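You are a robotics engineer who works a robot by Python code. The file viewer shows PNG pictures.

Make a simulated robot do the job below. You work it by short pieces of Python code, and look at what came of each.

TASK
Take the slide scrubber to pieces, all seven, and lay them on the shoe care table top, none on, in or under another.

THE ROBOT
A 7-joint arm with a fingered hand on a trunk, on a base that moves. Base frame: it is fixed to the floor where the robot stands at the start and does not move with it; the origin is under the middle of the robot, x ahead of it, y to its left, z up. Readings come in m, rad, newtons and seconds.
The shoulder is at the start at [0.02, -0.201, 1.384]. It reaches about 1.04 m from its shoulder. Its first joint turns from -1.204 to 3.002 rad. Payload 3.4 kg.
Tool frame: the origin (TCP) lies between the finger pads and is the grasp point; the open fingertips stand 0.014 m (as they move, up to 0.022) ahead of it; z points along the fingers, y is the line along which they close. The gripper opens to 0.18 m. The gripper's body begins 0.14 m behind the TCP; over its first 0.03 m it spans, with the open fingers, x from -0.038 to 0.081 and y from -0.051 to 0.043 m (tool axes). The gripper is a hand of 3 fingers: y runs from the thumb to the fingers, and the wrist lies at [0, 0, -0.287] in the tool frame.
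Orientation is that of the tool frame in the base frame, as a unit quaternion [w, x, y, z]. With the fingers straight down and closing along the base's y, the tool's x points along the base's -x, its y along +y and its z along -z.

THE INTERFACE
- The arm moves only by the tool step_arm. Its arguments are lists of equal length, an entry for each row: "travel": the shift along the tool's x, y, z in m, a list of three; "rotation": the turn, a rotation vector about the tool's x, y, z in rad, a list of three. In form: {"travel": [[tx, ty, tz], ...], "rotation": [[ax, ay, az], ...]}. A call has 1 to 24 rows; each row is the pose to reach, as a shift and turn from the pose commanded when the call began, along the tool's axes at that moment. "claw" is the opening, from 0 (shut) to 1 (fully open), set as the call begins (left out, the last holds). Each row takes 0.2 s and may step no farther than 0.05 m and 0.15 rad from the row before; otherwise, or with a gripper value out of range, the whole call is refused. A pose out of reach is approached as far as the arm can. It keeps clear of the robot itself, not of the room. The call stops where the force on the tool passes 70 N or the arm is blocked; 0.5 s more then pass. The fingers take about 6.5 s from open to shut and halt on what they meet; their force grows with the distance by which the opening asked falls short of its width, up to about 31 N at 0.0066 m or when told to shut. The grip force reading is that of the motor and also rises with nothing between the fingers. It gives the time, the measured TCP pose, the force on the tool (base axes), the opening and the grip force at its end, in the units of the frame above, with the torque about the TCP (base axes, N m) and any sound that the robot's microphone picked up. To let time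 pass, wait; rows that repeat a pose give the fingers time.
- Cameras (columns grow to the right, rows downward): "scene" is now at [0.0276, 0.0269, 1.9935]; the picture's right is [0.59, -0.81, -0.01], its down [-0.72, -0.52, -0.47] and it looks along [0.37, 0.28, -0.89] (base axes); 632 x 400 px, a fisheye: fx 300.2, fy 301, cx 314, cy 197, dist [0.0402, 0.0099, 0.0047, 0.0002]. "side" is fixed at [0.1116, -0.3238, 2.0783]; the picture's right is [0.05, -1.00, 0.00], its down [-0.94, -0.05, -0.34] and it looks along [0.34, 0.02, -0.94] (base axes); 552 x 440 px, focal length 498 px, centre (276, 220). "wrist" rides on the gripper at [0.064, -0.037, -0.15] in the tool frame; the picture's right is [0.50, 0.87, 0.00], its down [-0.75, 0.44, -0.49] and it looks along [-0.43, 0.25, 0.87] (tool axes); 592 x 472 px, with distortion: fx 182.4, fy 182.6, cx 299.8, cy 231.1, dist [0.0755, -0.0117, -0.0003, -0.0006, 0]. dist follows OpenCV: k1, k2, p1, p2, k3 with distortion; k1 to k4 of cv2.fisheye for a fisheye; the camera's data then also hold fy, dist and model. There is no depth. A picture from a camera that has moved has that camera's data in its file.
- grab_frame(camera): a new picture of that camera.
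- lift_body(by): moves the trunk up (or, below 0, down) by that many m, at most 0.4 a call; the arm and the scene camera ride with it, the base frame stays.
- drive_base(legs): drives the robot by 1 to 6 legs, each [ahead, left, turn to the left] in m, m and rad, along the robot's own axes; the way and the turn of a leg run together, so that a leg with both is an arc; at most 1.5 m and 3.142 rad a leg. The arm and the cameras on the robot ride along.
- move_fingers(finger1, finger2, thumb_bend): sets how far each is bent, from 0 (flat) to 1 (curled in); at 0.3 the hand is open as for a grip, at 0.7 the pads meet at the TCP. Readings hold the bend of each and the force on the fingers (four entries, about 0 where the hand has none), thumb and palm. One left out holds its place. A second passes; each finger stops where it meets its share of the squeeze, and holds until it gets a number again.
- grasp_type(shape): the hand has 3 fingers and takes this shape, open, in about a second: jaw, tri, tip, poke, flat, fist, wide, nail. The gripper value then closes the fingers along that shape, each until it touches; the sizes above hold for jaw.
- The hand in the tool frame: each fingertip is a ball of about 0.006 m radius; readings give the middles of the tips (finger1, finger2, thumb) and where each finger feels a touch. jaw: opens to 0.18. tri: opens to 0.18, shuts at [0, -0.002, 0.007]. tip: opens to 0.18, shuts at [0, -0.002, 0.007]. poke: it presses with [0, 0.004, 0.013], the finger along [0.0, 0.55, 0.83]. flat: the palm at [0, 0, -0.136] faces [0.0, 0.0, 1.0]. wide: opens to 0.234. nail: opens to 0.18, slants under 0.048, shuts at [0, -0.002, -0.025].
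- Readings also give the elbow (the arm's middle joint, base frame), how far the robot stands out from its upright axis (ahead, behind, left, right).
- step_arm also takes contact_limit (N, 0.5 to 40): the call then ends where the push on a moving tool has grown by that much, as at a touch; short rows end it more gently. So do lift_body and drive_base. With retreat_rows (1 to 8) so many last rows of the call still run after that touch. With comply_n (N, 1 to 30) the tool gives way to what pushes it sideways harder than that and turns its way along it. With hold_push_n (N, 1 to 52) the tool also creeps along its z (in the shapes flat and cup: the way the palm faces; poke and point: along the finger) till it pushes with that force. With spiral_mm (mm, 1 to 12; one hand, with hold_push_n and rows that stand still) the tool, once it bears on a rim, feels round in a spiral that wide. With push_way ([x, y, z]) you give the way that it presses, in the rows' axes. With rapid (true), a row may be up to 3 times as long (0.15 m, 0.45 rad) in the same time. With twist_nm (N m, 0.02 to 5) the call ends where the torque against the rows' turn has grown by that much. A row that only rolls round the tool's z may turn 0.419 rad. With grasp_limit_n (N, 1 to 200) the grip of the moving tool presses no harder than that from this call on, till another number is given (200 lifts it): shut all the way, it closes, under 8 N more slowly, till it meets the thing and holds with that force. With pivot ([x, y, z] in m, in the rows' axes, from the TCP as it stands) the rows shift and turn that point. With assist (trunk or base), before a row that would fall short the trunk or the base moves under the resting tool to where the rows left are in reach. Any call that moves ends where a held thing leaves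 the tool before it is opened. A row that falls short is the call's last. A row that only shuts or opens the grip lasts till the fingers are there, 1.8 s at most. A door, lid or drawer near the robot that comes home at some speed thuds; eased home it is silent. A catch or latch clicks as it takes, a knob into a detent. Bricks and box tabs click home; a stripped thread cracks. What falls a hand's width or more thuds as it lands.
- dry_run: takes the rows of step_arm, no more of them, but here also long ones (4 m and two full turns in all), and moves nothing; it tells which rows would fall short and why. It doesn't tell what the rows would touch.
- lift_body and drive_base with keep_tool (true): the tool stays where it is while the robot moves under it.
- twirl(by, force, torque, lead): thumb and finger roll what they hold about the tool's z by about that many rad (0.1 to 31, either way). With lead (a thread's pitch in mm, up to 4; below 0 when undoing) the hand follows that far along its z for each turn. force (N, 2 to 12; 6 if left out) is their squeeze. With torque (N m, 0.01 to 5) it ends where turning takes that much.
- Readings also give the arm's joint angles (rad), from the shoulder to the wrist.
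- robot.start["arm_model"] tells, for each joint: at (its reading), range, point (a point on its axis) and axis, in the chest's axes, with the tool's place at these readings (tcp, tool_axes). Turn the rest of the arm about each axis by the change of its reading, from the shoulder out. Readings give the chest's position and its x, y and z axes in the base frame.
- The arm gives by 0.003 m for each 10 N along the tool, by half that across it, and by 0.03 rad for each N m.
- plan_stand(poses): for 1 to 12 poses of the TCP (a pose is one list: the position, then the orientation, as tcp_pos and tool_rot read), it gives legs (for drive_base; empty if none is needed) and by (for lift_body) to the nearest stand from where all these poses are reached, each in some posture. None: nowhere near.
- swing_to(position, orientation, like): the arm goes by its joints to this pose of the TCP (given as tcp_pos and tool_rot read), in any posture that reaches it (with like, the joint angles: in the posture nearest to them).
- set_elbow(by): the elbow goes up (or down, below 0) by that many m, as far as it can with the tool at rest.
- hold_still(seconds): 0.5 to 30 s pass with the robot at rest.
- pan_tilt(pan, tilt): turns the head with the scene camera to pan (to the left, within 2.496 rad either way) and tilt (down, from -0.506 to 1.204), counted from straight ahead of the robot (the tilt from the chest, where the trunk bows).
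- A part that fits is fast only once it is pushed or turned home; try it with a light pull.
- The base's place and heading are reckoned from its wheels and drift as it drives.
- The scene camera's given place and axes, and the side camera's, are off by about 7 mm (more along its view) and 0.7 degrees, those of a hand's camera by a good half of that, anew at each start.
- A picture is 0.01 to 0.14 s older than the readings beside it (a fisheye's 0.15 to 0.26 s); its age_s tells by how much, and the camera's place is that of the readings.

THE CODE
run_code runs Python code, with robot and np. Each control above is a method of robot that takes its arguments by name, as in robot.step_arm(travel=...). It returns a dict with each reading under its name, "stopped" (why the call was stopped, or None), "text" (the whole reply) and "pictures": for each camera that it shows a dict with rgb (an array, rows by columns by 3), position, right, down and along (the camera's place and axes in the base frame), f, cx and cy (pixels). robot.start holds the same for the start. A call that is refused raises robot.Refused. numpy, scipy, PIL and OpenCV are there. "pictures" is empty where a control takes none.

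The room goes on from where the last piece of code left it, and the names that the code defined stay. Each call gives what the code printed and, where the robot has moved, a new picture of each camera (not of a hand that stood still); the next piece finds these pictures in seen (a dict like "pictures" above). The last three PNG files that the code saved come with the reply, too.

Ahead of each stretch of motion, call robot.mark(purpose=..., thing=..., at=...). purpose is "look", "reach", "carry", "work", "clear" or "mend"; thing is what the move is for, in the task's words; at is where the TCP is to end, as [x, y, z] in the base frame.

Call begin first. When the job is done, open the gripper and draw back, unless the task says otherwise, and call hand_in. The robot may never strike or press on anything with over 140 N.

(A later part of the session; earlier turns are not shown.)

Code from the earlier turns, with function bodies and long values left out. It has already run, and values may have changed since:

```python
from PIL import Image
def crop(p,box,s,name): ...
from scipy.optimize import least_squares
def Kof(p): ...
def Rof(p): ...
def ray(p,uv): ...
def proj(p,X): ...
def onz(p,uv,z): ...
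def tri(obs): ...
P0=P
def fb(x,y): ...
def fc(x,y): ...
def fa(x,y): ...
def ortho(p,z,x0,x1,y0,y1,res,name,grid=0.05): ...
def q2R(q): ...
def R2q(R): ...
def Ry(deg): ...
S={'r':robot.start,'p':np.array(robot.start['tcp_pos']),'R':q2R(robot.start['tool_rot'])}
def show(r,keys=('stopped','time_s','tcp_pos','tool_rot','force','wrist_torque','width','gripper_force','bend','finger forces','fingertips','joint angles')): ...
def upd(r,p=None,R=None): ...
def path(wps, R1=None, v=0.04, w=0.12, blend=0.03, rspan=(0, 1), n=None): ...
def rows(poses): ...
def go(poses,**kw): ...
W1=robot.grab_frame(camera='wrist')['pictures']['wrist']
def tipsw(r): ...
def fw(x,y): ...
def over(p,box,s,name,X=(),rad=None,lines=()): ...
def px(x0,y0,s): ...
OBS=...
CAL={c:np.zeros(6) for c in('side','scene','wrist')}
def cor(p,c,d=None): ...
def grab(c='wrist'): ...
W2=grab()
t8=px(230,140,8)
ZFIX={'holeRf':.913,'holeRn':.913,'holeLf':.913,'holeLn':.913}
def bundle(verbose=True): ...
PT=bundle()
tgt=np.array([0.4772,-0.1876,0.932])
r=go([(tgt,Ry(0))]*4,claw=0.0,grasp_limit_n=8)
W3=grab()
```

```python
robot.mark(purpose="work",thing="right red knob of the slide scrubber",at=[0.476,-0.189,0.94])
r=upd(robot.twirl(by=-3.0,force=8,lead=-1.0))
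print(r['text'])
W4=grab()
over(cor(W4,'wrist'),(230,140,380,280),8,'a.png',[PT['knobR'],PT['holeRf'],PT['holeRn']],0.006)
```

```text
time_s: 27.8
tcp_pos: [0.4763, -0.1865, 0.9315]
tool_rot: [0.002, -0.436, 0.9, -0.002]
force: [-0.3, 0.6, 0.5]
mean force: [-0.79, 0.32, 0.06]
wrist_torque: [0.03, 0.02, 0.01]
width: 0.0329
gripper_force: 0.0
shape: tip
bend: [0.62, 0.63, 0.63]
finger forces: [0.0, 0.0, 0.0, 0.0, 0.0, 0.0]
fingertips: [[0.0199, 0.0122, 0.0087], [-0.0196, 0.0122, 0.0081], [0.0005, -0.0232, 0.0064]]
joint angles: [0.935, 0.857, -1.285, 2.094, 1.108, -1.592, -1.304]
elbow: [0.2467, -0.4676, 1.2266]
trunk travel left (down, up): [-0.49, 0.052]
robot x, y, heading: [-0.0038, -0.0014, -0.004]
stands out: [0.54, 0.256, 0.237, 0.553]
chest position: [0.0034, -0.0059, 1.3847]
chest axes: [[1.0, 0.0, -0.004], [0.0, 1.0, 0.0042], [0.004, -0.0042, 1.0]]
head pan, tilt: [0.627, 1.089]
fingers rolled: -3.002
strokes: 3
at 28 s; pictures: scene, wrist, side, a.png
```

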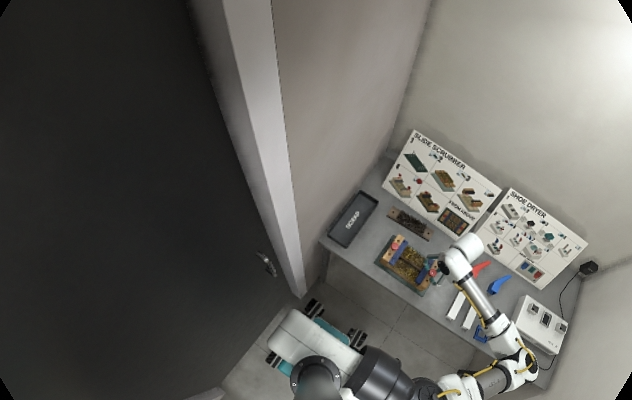

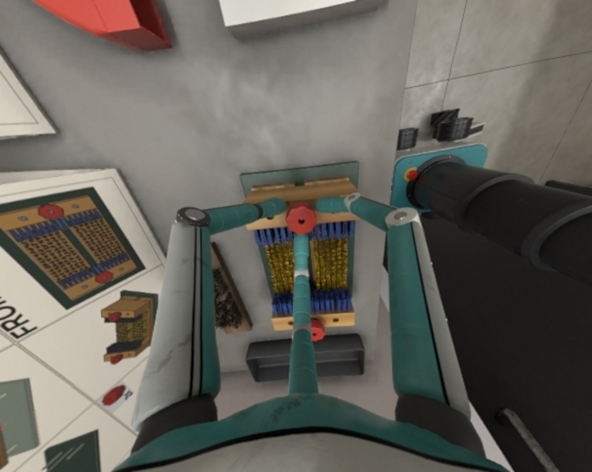

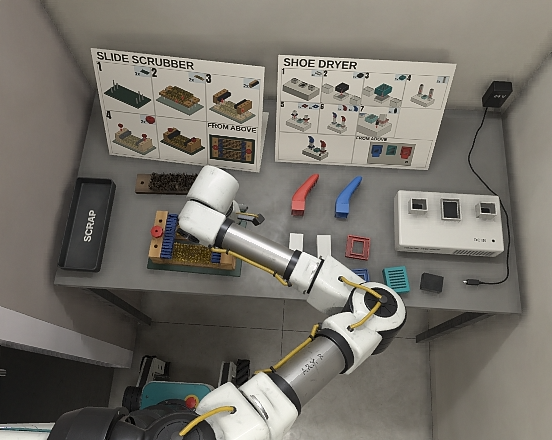

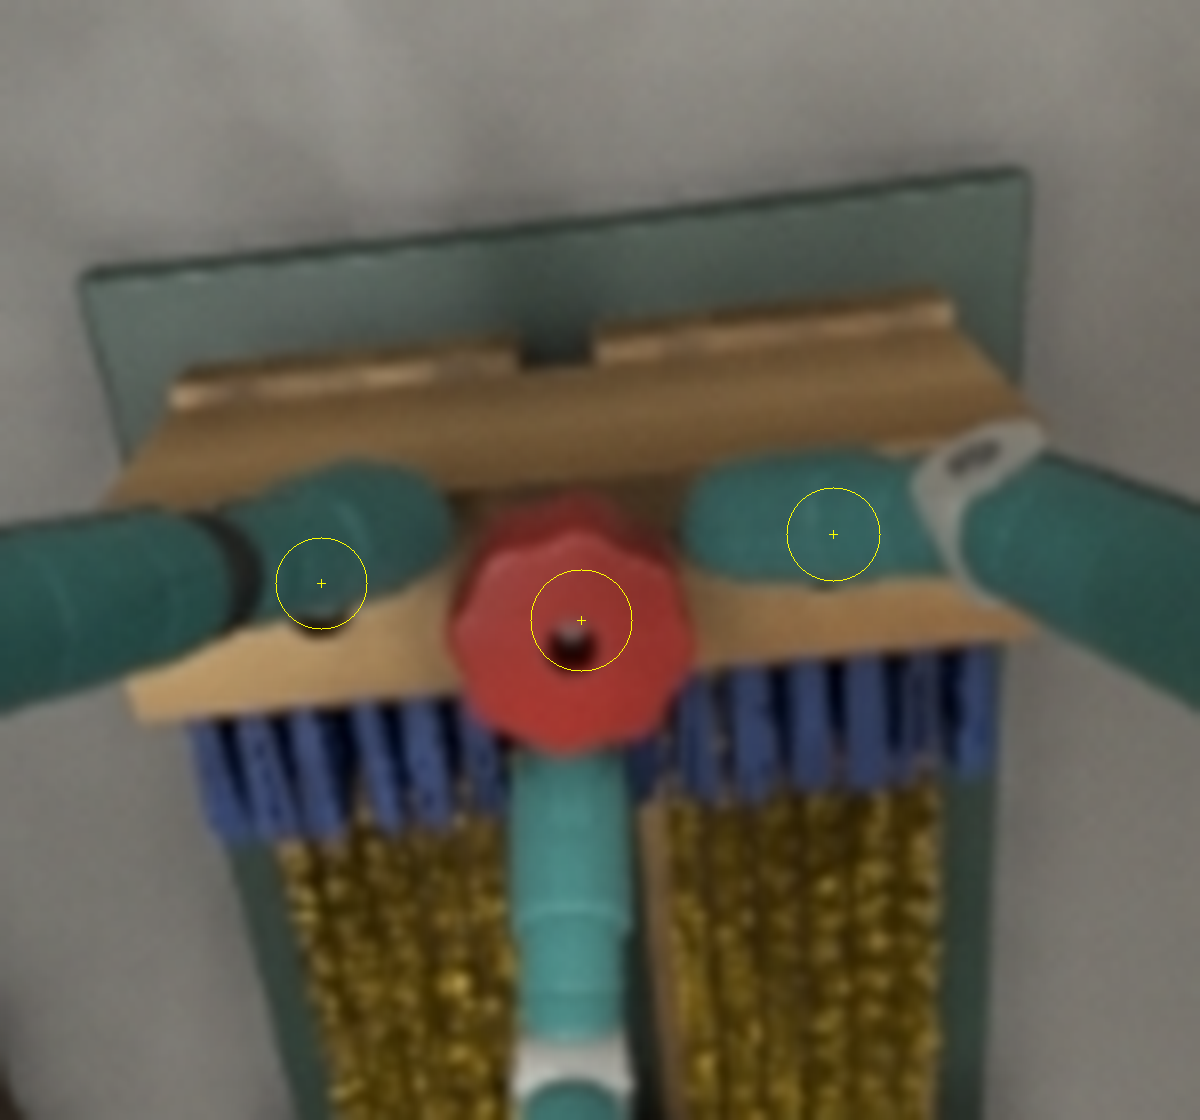

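```python
r=upd(robot.twirl(by=-12.5,force=8,lead=-1.0))
print(r['text'])
W5=grab()
over(cor(W5,'wrist'),(230,140,380,280),8,'a.png',[PT['knobR'],PT['holeRf'],PT['holeRn']],0.006)
```

```text
time_s: 80.3
tcp_pos: [0.4741, -0.1861, 0.9341]
tool_rot: [0.006, -0.402, 0.916, 0.002]
force: [-0.3, 0.4, -0.1]
mean force: [-0.35, -0.05, -0.48]
wrist_torque: [-0.01, -0.01, 0.02]
width: 0.0336
gripper_force: 0.0
shape: tip
bend: [0.63, 0.63, 0.62]
finger forces: [0.0, 0.0, 0.0, 0.1, 0.1, 0.0]
fingertips: [[0.0198, 0.0107, 0.0067], [-0.0193, 0.0111, 0.0072], [0.0005, -0.0232, 0.0064]]
joint angles: [0.845, 0.841, -1.173, 2.105, 1.075, -1.644, -1.251]
elbow: [0.2369, -0.4694, 1.2064]
trunk travel left (down, up): [-0.49, 0.052]
robot x, y, heading: [-0.0038, -0.0014, -0.004]
stands out: [0.535, 0.256, 0.237, 0.552]
chest position: [0.0034, -0.0061, 1.3847]
chest axes: [[1.0, 0.0, -0.004], [0.0, 1.0, 0.0044], [0.004, -0.0044, 1.0]]
head pan, tilt: [0.627, 1.089]
fingers rolled: -12.497
strokes: 5
at 80 s; pictures: scene, wrist, side, a.png
```

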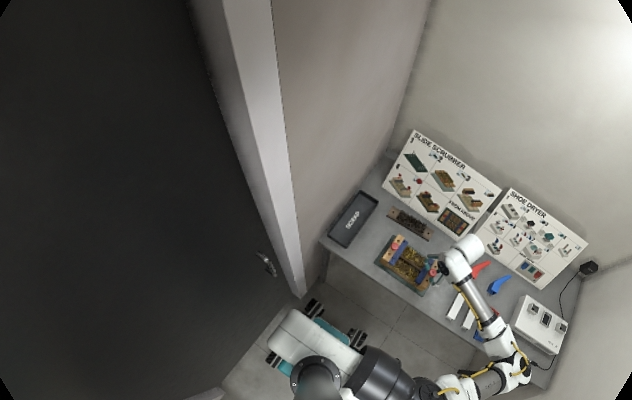

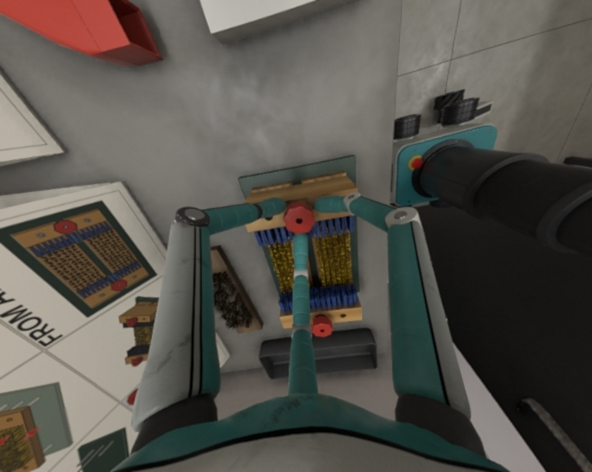

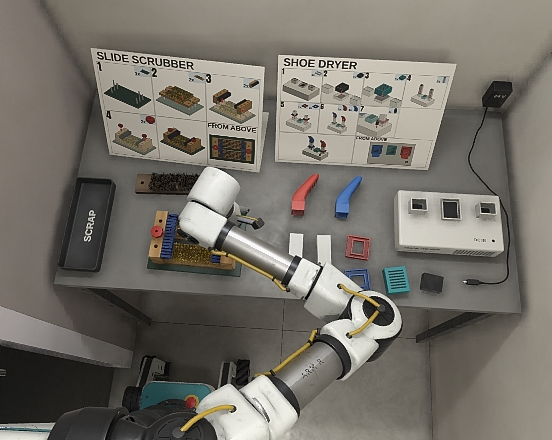

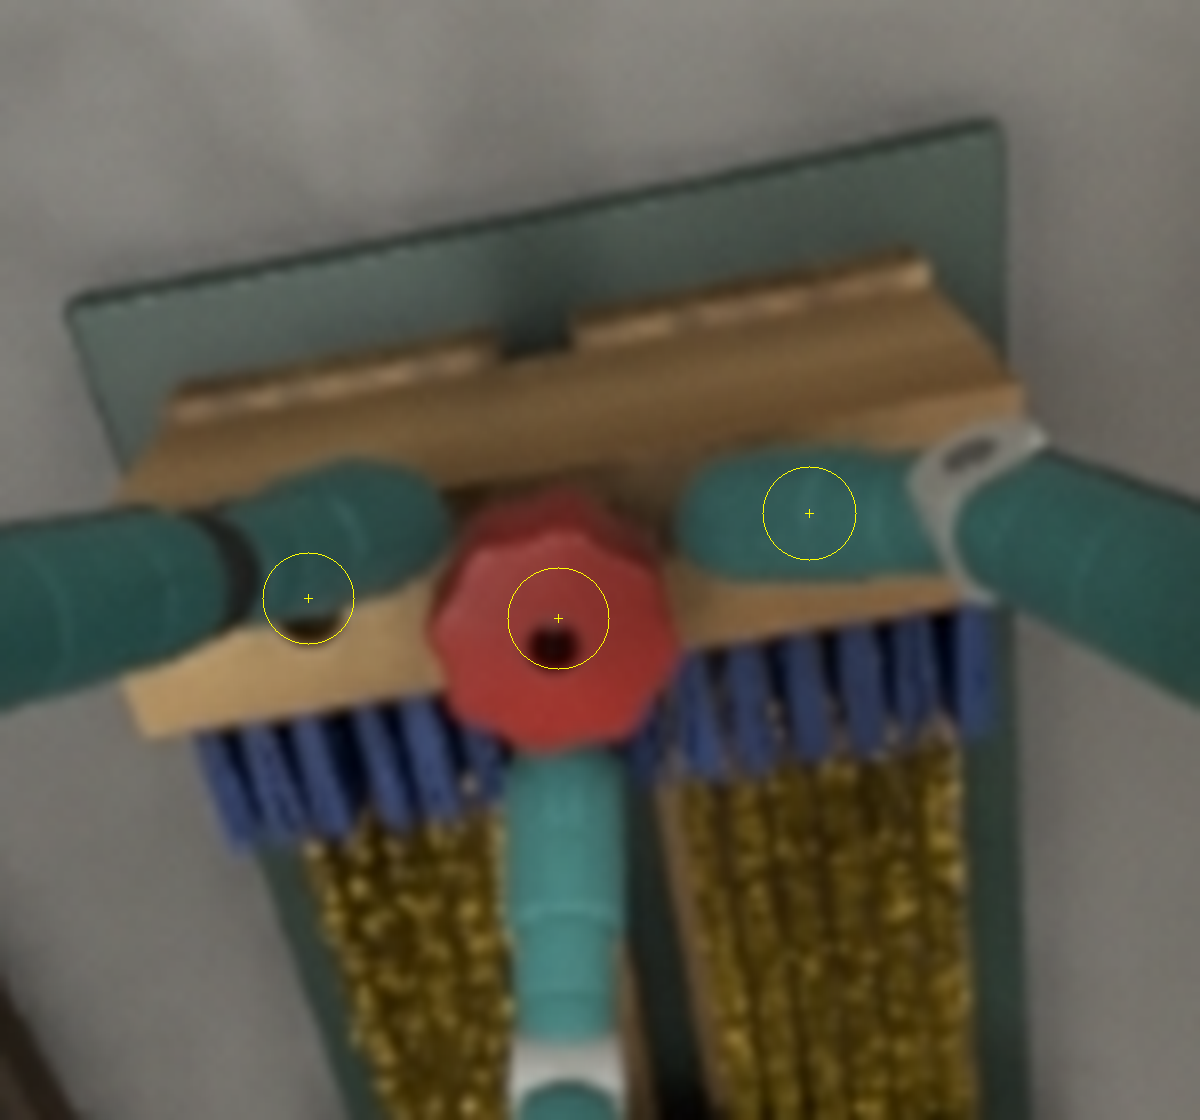

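```python
r=upd(robot.twirl(by=-31,force=8,lead=-1.0))
print(r['text'])
W6=grab()
over(cor(W6,'wrist'),(230,140,380,280),8,'a.png',[PT['knobR'],PT['holeRf'],PT['holeRn']],0.006)
```

```text
time_s: 120.5
tcp_pos: [0.4743, -0.1884, 0.9388]
tool_rot: [-0.003, 0.896, -0.444, -0.001]
force: [-0.2, 0.1, -0.6]
wrist_torque: [0.06, -0.01, -0.05]
width: 0.0257
gripper_force: 5.6
shape: tip
bend: [0.65, 0.65, 0.64]
finger forces: [4.2, 5.4, 0.1, 0.0, 6.1, 0.1]
fingertips: [[0.0164, 0.0102, 0.0063], [-0.0146, 0.0089, 0.0074], [-0.0001, -0.0182, 0.0076]]
touch: [[0.0126, 0.006, 0.0071], [-0.0121, 0.0061, 0.0071], [0.0003, -0.0138, 0.0066]]
joint angles: [0.969, 0.874, -1.304, 2.108, 1.14, -1.581, -2.611]
elbow: [0.2484, -0.4765, 1.238]
trunk travel left (down, up): [-0.49, 0.052]
robot x, y, heading: [-0.0038, -0.0014, -0.004]
stands out: [0.569, 0.256, 0.237, 0.557]
chest position: [0.0036, -0.0059, 1.3847]
chest axes: [[1.0, 0.0, -0.0041], [0.0, 1.0, 0.0042], [0.0041, -0.0042, 1.0]]
head pan, tilt: [0.627, 1.089]
fingers rolled: -10.821
strokes: 4
stopped: it has come off its thread and is still held
at 120 s; pictures: scene, wrist, side, a.png
```

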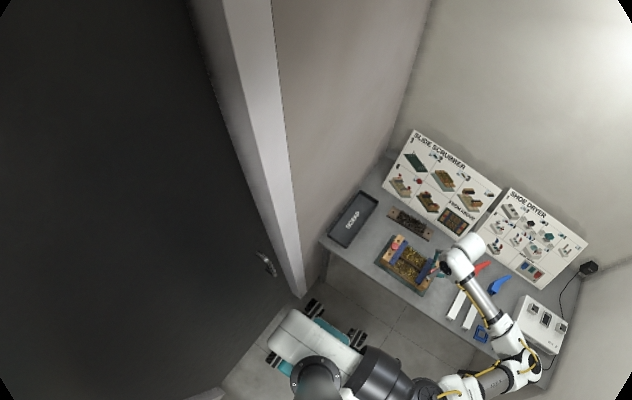

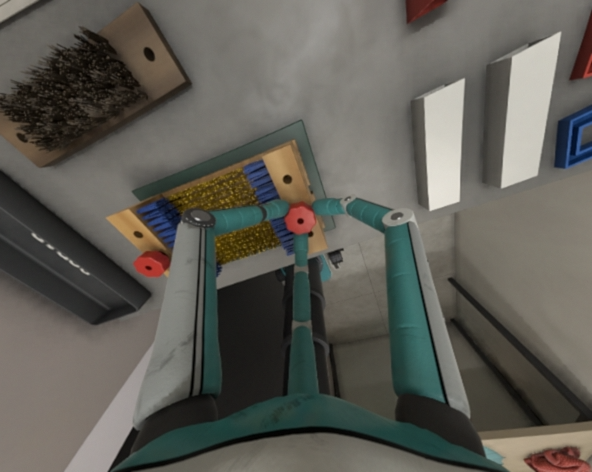

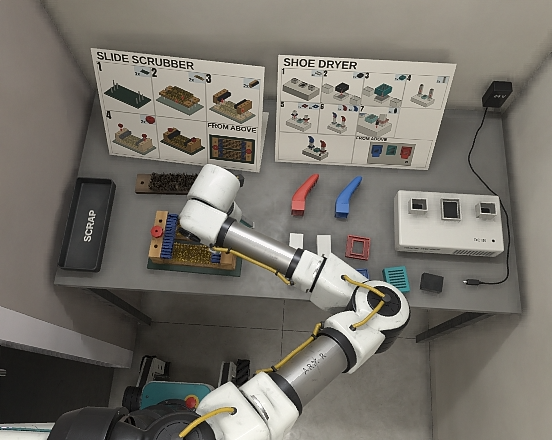

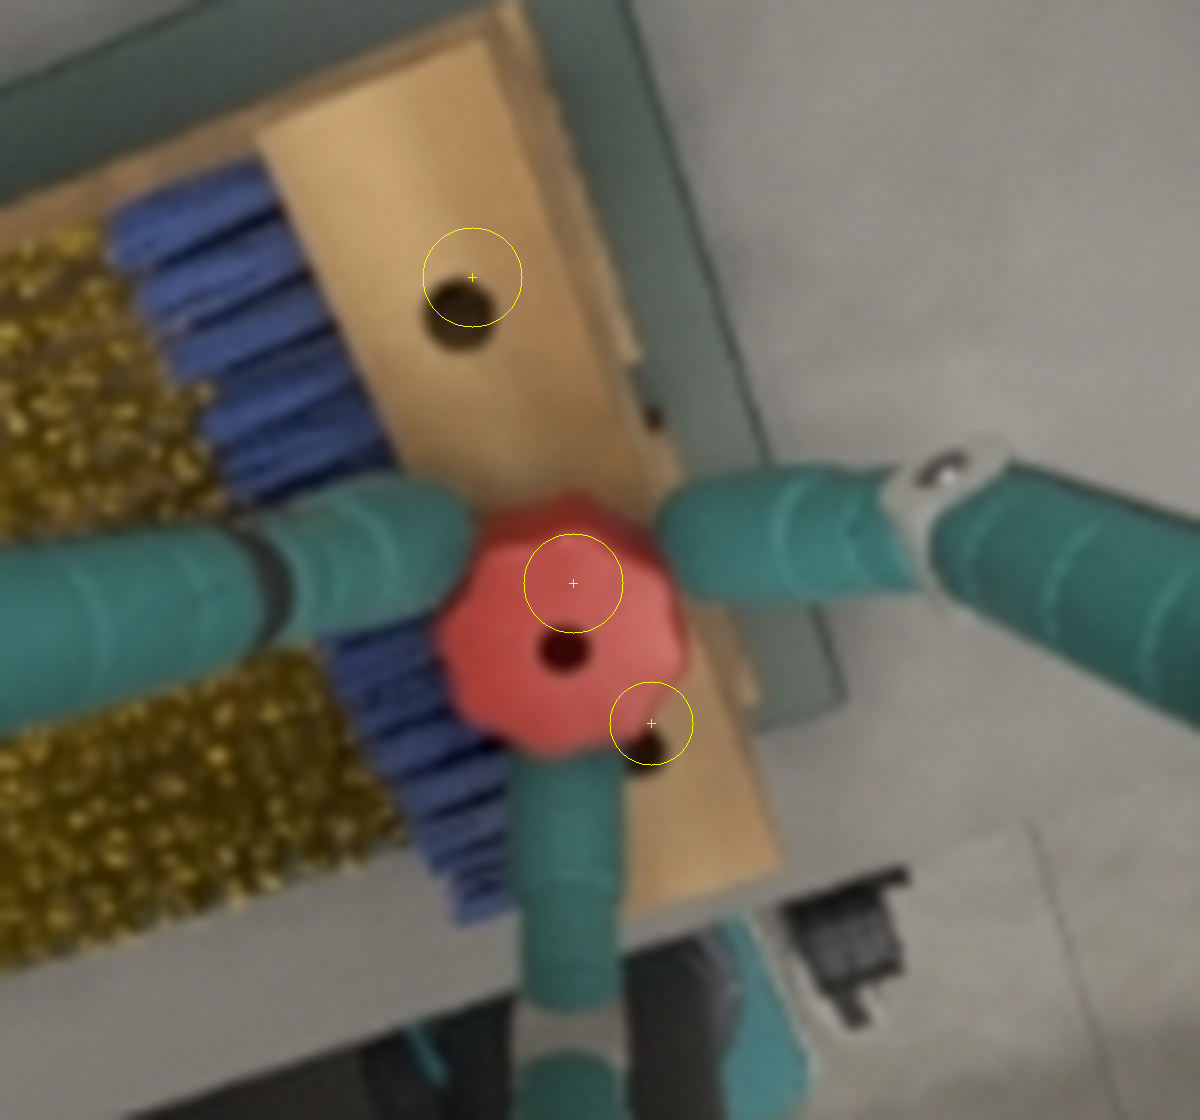

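```python
r6=S['r']
crop(W6,(0,0,330,220),4,'a.png')
crop(W6,(380,0,592,230),5,'b.png')
SD=grab('side')
a=np.array(Image.fromarray(SD['rgb']).crop((135,195,255,285)).resize((1080,810),Image.LANCZOS))
b=np.array(Image.fromarray(P0['side']['rgb']).crop((135,195,255,285)).resize((1080,810),Image.LANCZOS))
Image.fromarray(((a.astype(int)+b)//2).astype(np.uint8)).save('c.png')
c=cor(W6,'wrist'); Rt=q2R(r6['tool_rot'])
for uv in [(199,217),(263,214),(285,206),(175,410)]:
    o,d=ray(c,uv); o=Rt.inv().apply(o-r6['tcp_pos']); d=Rt.inv().apply(d)
    print([o+d*(x0-o[0])/d[0] for x0 in (0,0.008)])
```

```text
[array([ 0.    , -0.0637, -0.0655]), array([ 0.008 , -0.0606, -0.0767])]
[array([ 0.    , -0.0345, -0.0298]), array([ 0.008 , -0.0351, -0.0455])]
[array([ 0.    , -0.0189,  0.0048]), array([ 0.008 , -0.0215, -0.0153])]
[array([ 0.    , -0.0353, -0.1353]), array([ 0.008 , -0.0358, -0.1376])]
at 120 s; pictures: a.png, b.png, c.png
```

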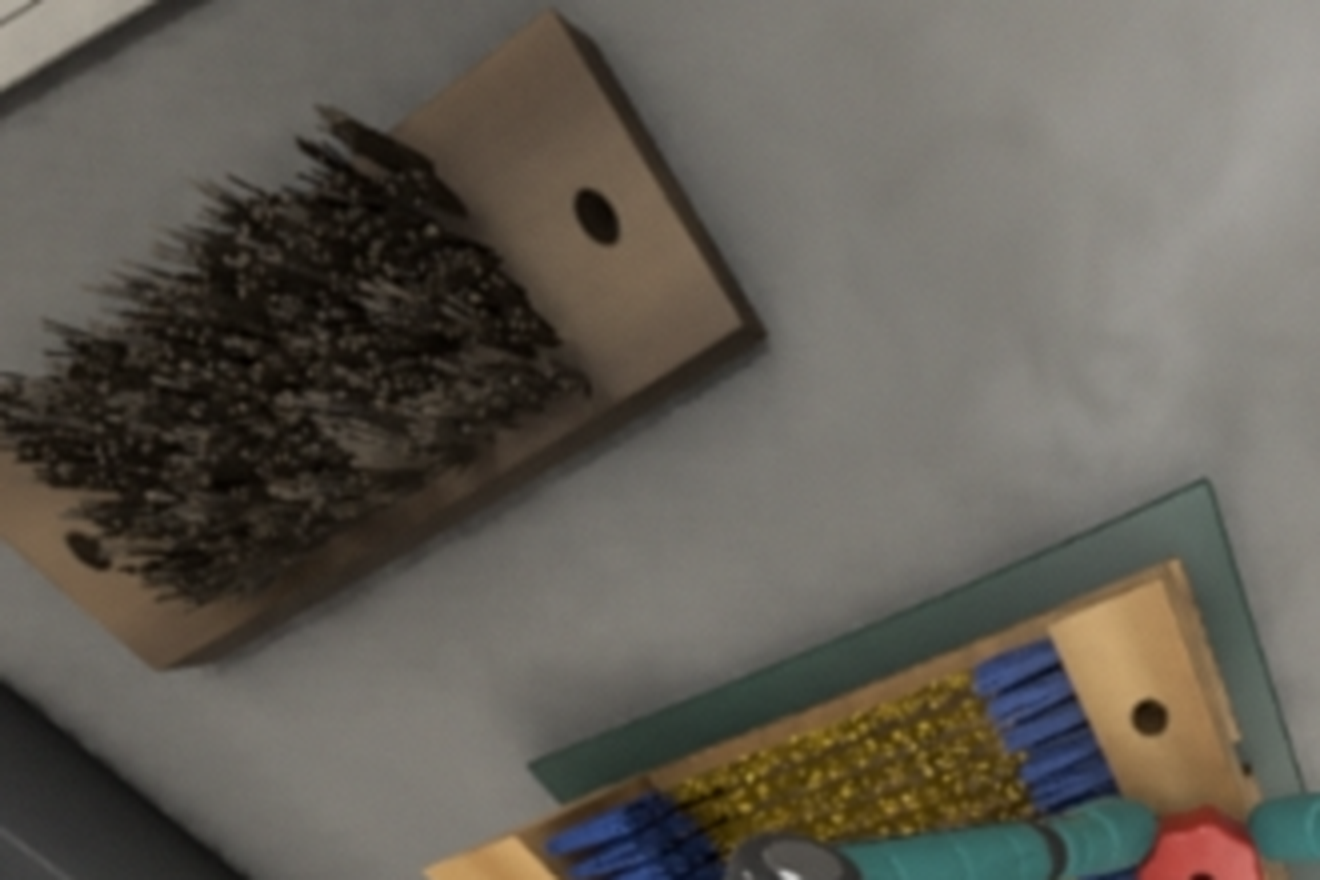

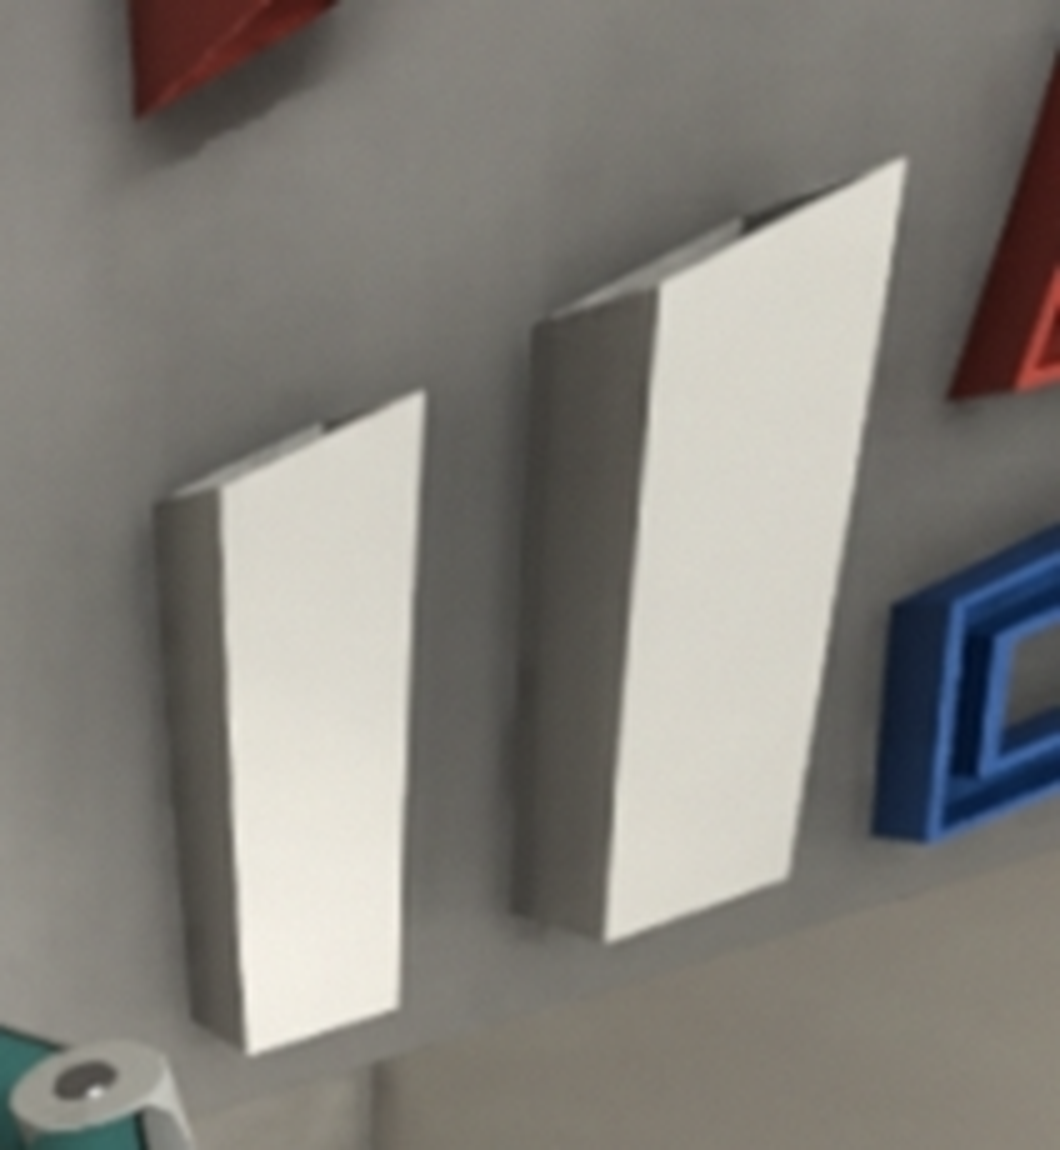

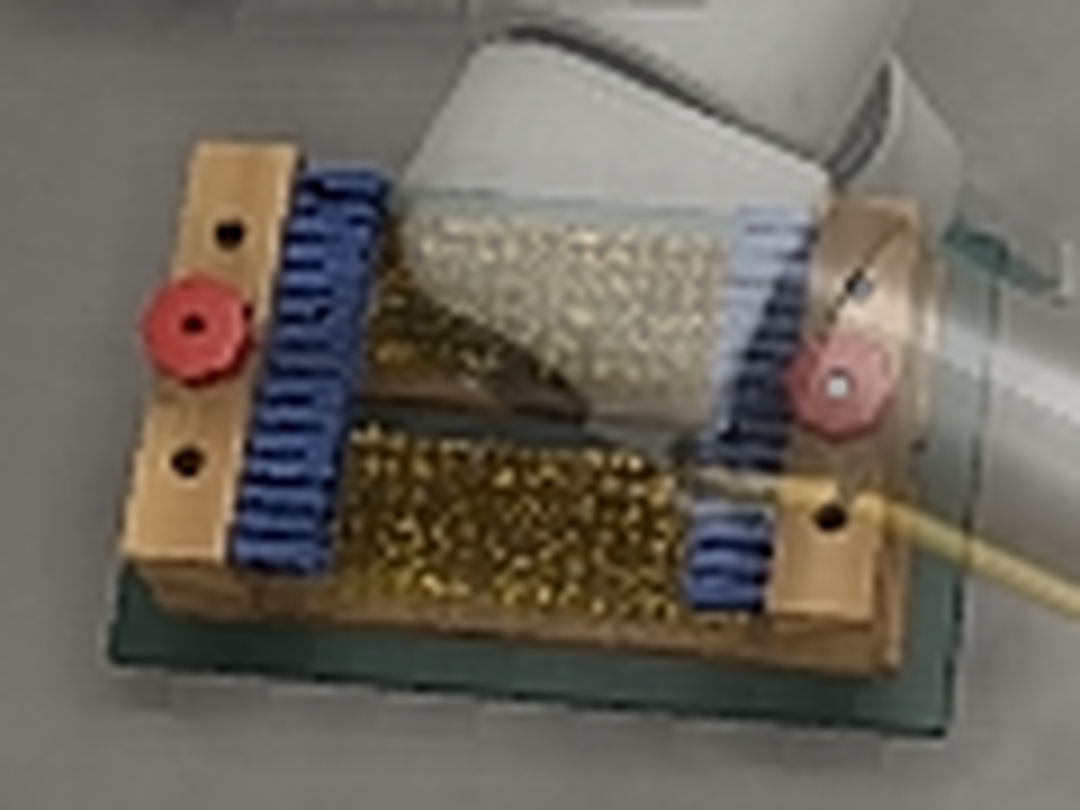

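```python
a4=px(0,0,4); b5=px(380,0,5)
for k,uv in [('oldR',a4(597,216)),('oldL',a4(89,549)),('baseFR',a4(1208,480)),('holeRf',t8(459,314)),('holeRn',t8(638,748)),('baseNR',t8(846,701)),('t1fl',b5(222,487)),('t1fr',b5(425,389)),('t1nl',b5(248,1056)),('t1nr',b5(400,1006)),('t2fl',b5(660,285)),('t2fr',b5(906,155)),('knobL',(150,266.3))]:
    OBS.append(('wrist',W6,k,uv,.5 if k!='knobL' else 1))
for k,uv in [('baseFR',t8(80,276)),('baseNR',t8(1030,172))]: OBS.append(('wrist',W4,k,uv,.6))
for k,uv in [('baseFR',t8(67,306)),('baseNR',t8(1002,122))]: OBS.append(('wrist',W5,k,uv,.6))
s24=px(0,0,2.4)
OBS+=[('side',P0['side'],'card1BR',s24(624,413),.7),('scene',P0['scene'],'card1BR',fc(592,733),.7),('wrist',W1,'card1BR',fw(90,677),.7),
('side',P0['side'],'card1TR',s24(636,160),.7),('scene',P0['scene'],'card1TR',fc(849,415),.7),
('side',P0['side'],'card2BL',s24(659,388),.7),('scene',P0['scene'],'card2BL',fc(656,721),.7)]
def bundle(verbose=True):
    names=sorted({o[2] for o in OBS if isinstance(o[2],str)})
    X0=[tri([(o[1],o[3]) for o in OBS if isinstance(o[2],str) and o[2]==n])[0] for n in names]
    cams=['side','scene','wrist']; ids=list(dict.fromkeys(id(o[1]) for o in OBS if o[0]=='wrist')); n0=18+3*len(names)
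    sig=np.r_[[.004,.004,.007,.007,.007,.007]*2,[.0025,.0025,.004,.004,.004,.004]]
    def f(x):
        out=[x[:18]/sig,x[n0:]/np.tile([.0005]*3+[.0015]*3,len(ids))]
        for c,p,k,uv,sg in OBS:
            i=cams.index(c); X=x[18+3*names.index(k):][:3] if isinstance(k,str) else k
            d=x[6*i:6*i+6]
            if c=='wrist' and isinstance(k,str): d=d+x[n0+6*ids.index(id(p)):][:6]
            out.append((proj(cor(p,c,d),X)[0]-uv)/sg)
        out.append([(x[18+3*names.index(k)+2]-z)/.001 for k,z in ZFIX.items()])
        return np.concatenate(out)
    s=least_squares(f,np.r_[np.zeros(18),np.ravel(X0),np.zeros(6*len(ids))],loss='soft_l1',x_scale=.01,max_nfev=15)
    cov=np.sqrt(np.diag(np.linalg.inv(s.jac.T@s.jac)))
    for i,c in enumerate(cams): CAL[c]=s.x[6*i:6*i+6]; print(c,CAL[c])
    PT={n:s.x[18+3*i:][:3] for i,n in enumerate(names)}
    if verbose:
        for i,n in enumerate(names): print(n,PT[n],cov[18+3*i:][:3])
    print('rms',np.sqrt(np.mean(s.fun**2)),np.abs(s.fun).max())
    return PT
ZFIX={}
PT=bundle()
c=cor(W6,'wrist')
print('tube foot',[onz(c,b5(155,503),z) for z in (.83,.835,.84)])
print('old foot',[onz(c,a4(767,335),z) for z in (.83,.835,.84)],onz(c,a4(745,322),PT['oldR'][2]))
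ortho(cor(W6,'wrist'),0.835,0.33,0.76,-0.45,0.25,0.0006,'a.png')
ortho(cor(P0['side'],'side'),0.835,0.33,0.76,-0.45,0.25,0.0006,'b.png')
```

```text
side [ 0.0005 -0.0004  0.0009  0.0015 -0.002   0.0016]
scene [ 0.0004  0.0008 -0.0001 -0.0042  0.      0.0006]
wrist [-0.0022  0.0018 -0.0035 -0.001   0.0054  0.0072]
baseFR [ 0.5486 -0.2205  0.8466] [0.0009 0.0006 0.0023]
baseNL [0.4088 0.0212 0.8528] [0.0025 0.0023 0.0083]
baseNR [ 0.4007 -0.2142  0.8458] [0.0008 0.0006 0.002 ]
card1BR [ 0.6943 -0.2455  0.8443] [0.0042 0.0016 0.0056]
card1TR [ 0.8461 -0.2582  1.1007] [0.0079 0.0021 0.0098]
card2BL [ 0.725  -0.2853  0.8511] [0.0072 0.002  0.0129]
holeLf [ 0.5166 -0.0123  0.9122] [0.0013 0.0016 0.0024]
holeLn [ 0.4499 -0.0095  0.914 ] [0.0026 0.002  0.0074]
holeRf [ 0.5091 -0.1876  0.9124] [0.0008 0.0006 0.0016]
holeRn [ 0.4435 -0.185   0.9122] [0.0007 0.0005 0.0017]
knobL [ 0.483  -0.011   0.9294] [0.0012 0.0014 0.0021]
knobR [ 0.4754 -0.1868  0.9322] [0.0011 0.0008 0.0026]
oldL [0.644  0.0673 0.852 ] [0.0016 0.0019 0.0025]
oldR [ 0.6467 -0.1089  0.8536] [0.0016 0.0013 0.0028]
t1fl [ 0.5161 -0.3359  0.8644] [0.0009 0.0009 0.002 ]
t1fr [ 0.5157 -0.3701  0.864 ] [0.0009 0.001  0.0019]
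t1nl [ 0.3869 -0.334   0.8644] [0.0009 0.0008 0.0019]
t1nr [ 0.3866 -0.368   0.8645] [0.001  0.0009 0.0019]
t2fl [ 0.5141 -0.4054  0.8646] [0.001  0.0011 0.0018]
t2fr [ 0.5157 -0.4404  0.8633] [0.001  0.0012 0.0018]
rms 0.5276419329301156 3.4020130290987645
tube foot [array([ 0.5129, -0.34  ,  0.83  ]), array([ 0.5135, -0.3376,  0.835 ]), array([ 0.5141, -0.3353,  0.84  ])]
old foot [array([ 0.6219, -0.1207,  0.83  ]), array([ 0.6204, -0.1225,  0.835 ]), array([ 0.6189, -0.1243,  0.84  ])] [ 0.6187 -0.1259  0.8536]
at 120 s; pictures: a.png, b.png
```

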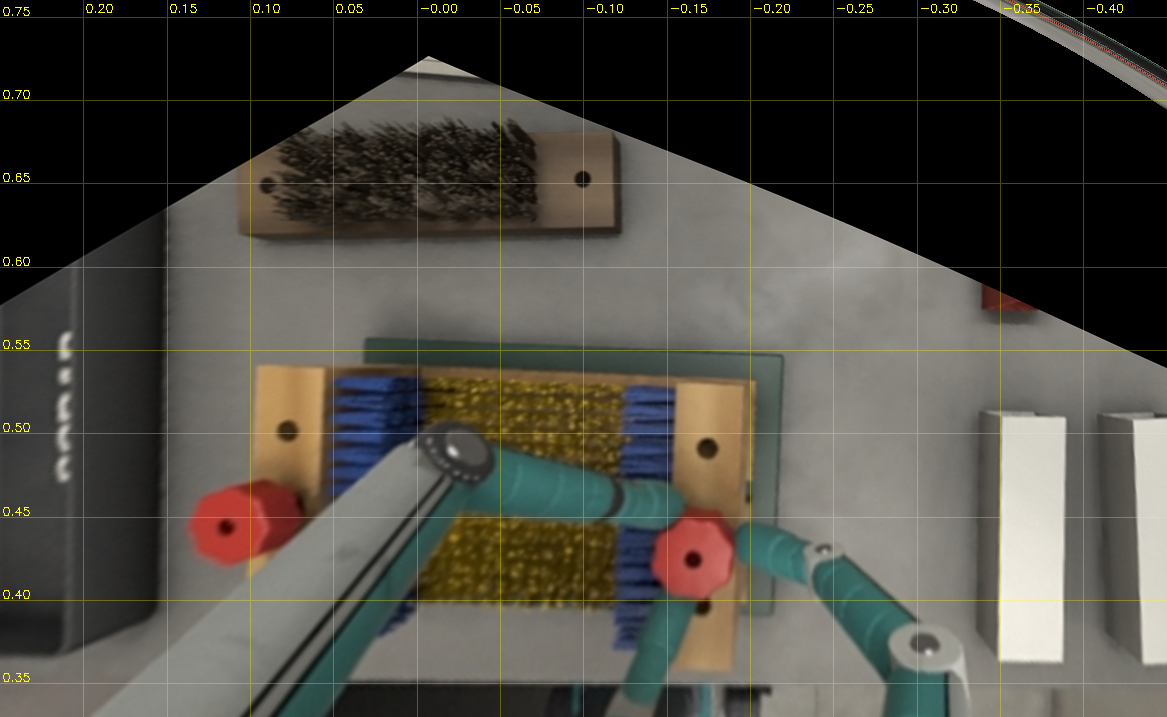

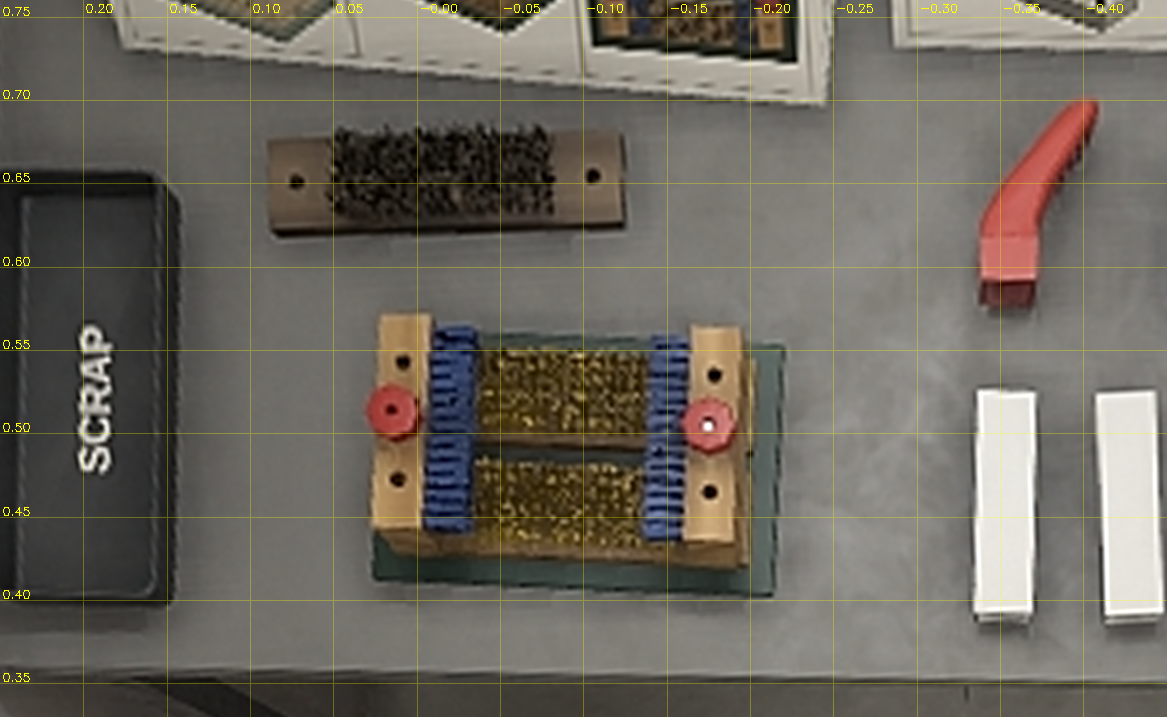

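```python
robot.mark(purpose="carry",thing="right red knob of the slide scrubber",at=[0.584,-0.12,0.861])
p=S['p'].copy()
ps=path([[p[0],p[1],0.978],[0.584,-0.12,0.968],[0.584,-0.12,0.872]],Ry(120),v=0.022,blend=0.02)
print(len(ps),[np.round(a,3).tolist() for a,b in ps[:7]])
r=go(ps)
print(r['text'])
W7=grab()
crop(W7,(180,110,440,370),4.5,'a.png')
```

```text
15 [[0.474, -0.188, 0.944], [0.474, -0.188, 0.954], [0.476, -0.187, 0.97], [0.492, -0.177, 0.976], [0.51, -0.166, 0.975], [0.527, -0.155, 0.973], [0.545, -0.144, 0.972]]
time_s: 123.9
tcp_pos: [0.5845, -0.1189, 0.8728]
tool_rot: [0.0, 0.867, -0.498, -0.001]
force: [0.5, -0.2, -0.3]
wrist_torque: [0.0, 0.01, 0.01]
width: 0.0257
gripper_force: 5.9
shape: tip
bend: [0.65, 0.65, 0.64]
finger forces: [4.7, 5.3, 0.0, 0.0, 5.9, 0.0]
fingertips: [[0.0164, 0.0102, 0.0063], [-0.0146, 0.0089, 0.0074], [-0.0001, -0.0182, 0.0076]]
touch: [[0.0133, 0.0073, 0.0076], [-0.0115, 0.0063, 0.0078], [-0.0003, -0.0138, 0.0067]]
joint angles: [1.004, 0.529, -1.351, 1.592, 1.08, -1.501, -2.642]
elbow: [0.3188, -0.3708, 1.2024]
joints allow a turn about the tool's z of: [6.283, -0.349]
trunk travel left (down, up): [-0.49, 0.052]
robot x, y, heading: [-0.0038, -0.0014, -0.004]
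stands out: [0.674, 0.255, 0.237, 0.45]
chest position: [0.0046, -0.0042, 1.3838]
chest axes: [[1.0, 0.0, -0.0047], [0.0, 1.0, 0.0035], [0.0047, -0.0035, 1.0]]
head pan, tilt: [0.627, 1.091]
at 124 s; pictures: scene, wrist, side, a.png
```

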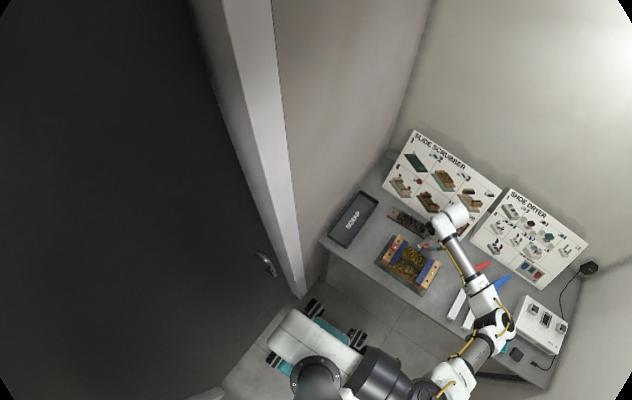

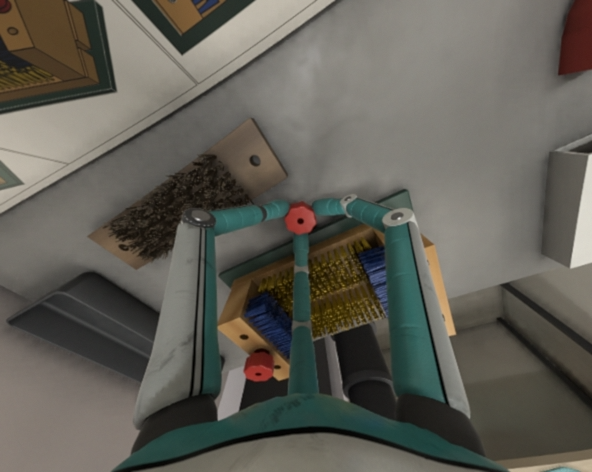

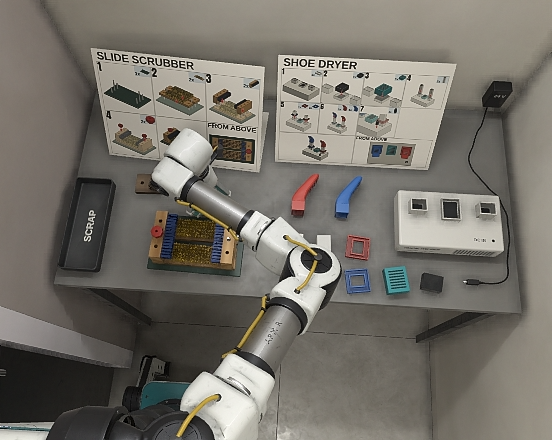

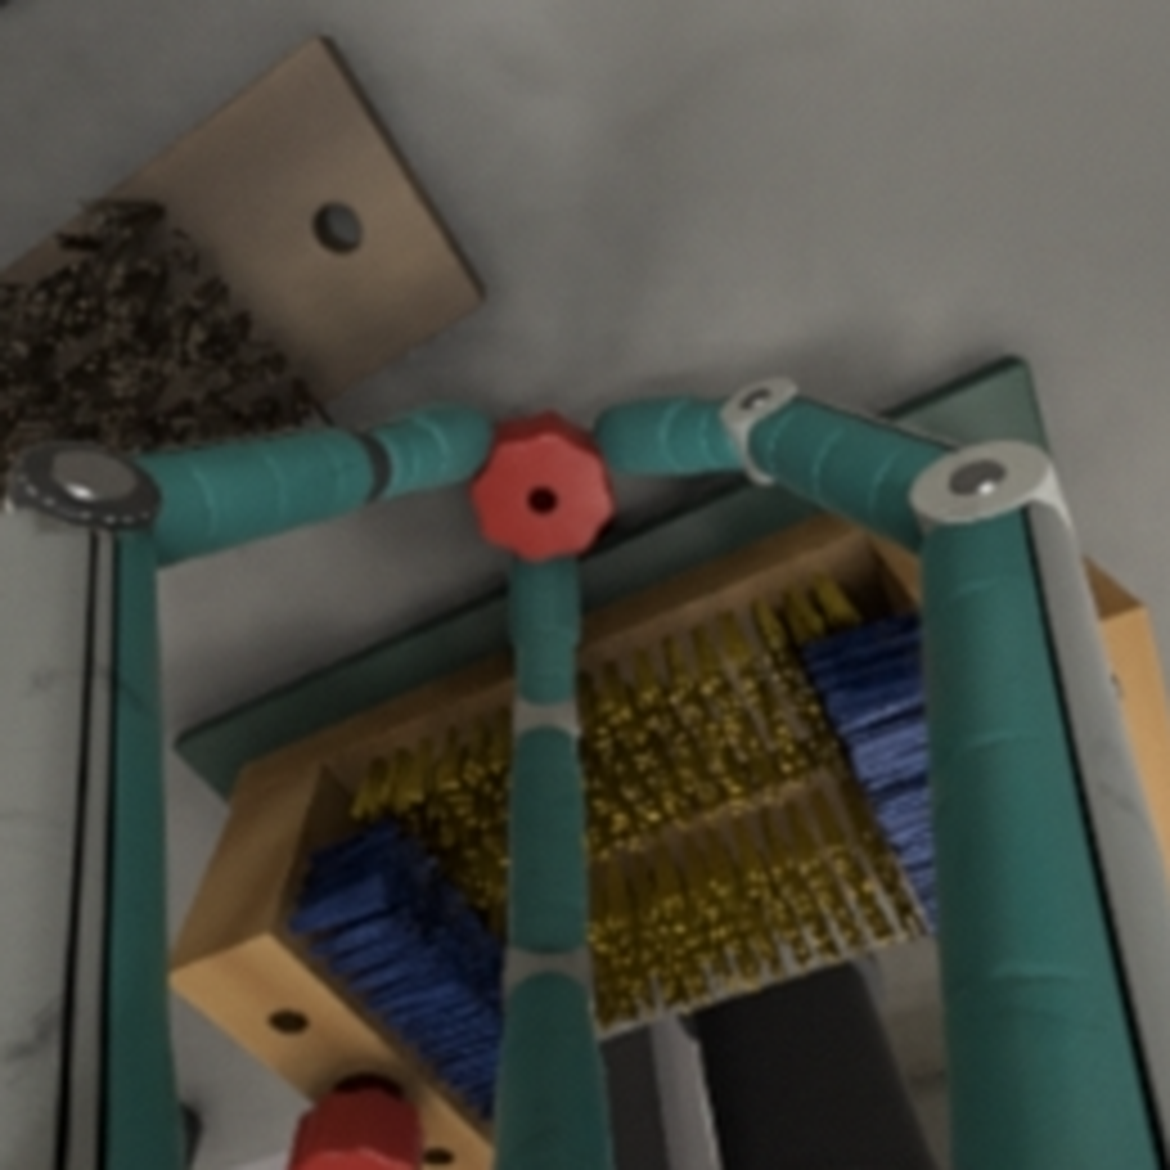

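```python
def line(d,n): 
    return [(S['p']+np.array(d)*(i+1)/n,S['R']) for i in range(n)]
r=go(line([0,0,-0.018],7),contact_limit=2.5)
print(r['text'])
W8=grab()
crop(W8,(230,140,380,280),7,'a.png')
```

```text
time_s: 125.7
tcp_pos: [0.5851, -0.1188, 0.8544]
tool_rot: [0.0, 0.867, -0.499, -0.001]
force: [-0.3, 0.3, 0.9]
wrist_torque: [0.01, -0.01, 0.02]
width: 0.0257
gripper_force: 5.1
shape: tip
bend: [0.65, 0.65, 0.64]
finger forces: [4.6, 5.5, 0.0, 0.0, 5.9, 0.0]
fingertips: [[0.0164, 0.0102, 0.0063], [-0.0146, 0.0089, 0.0074], [-0.0001, -0.0182, 0.0076]]
touch: [[0.0136, 0.0069, 0.0071], [-0.0125, 0.0059, 0.0075], [0.0, -0.014, 0.0071]]
joint angles: [0.986, 0.515, -1.363, 1.557, 1.065, -1.473, -2.653]
elbow: [0.3159, -0.3627, 1.197]
joints allow a turn about the tool's z of: [6.283, -0.349]
trunk travel left (down, up): [-0.49, 0.052]
robot x, y, heading: [-0.0038, -0.0014, -0.004]
stands out: [0.674, 0.255, 0.237, 0.445]
chest position: [0.0045, -0.0042, 1.3838]
chest axes: [[1.0, 0.0, -0.0046], [0.0, 1.0, 0.0034], [0.0046, -0.0034, 1.0]]
head pan, tilt: [0.627, 1.091]
at 126 s; pictures: scene, wrist, side, a.png
```

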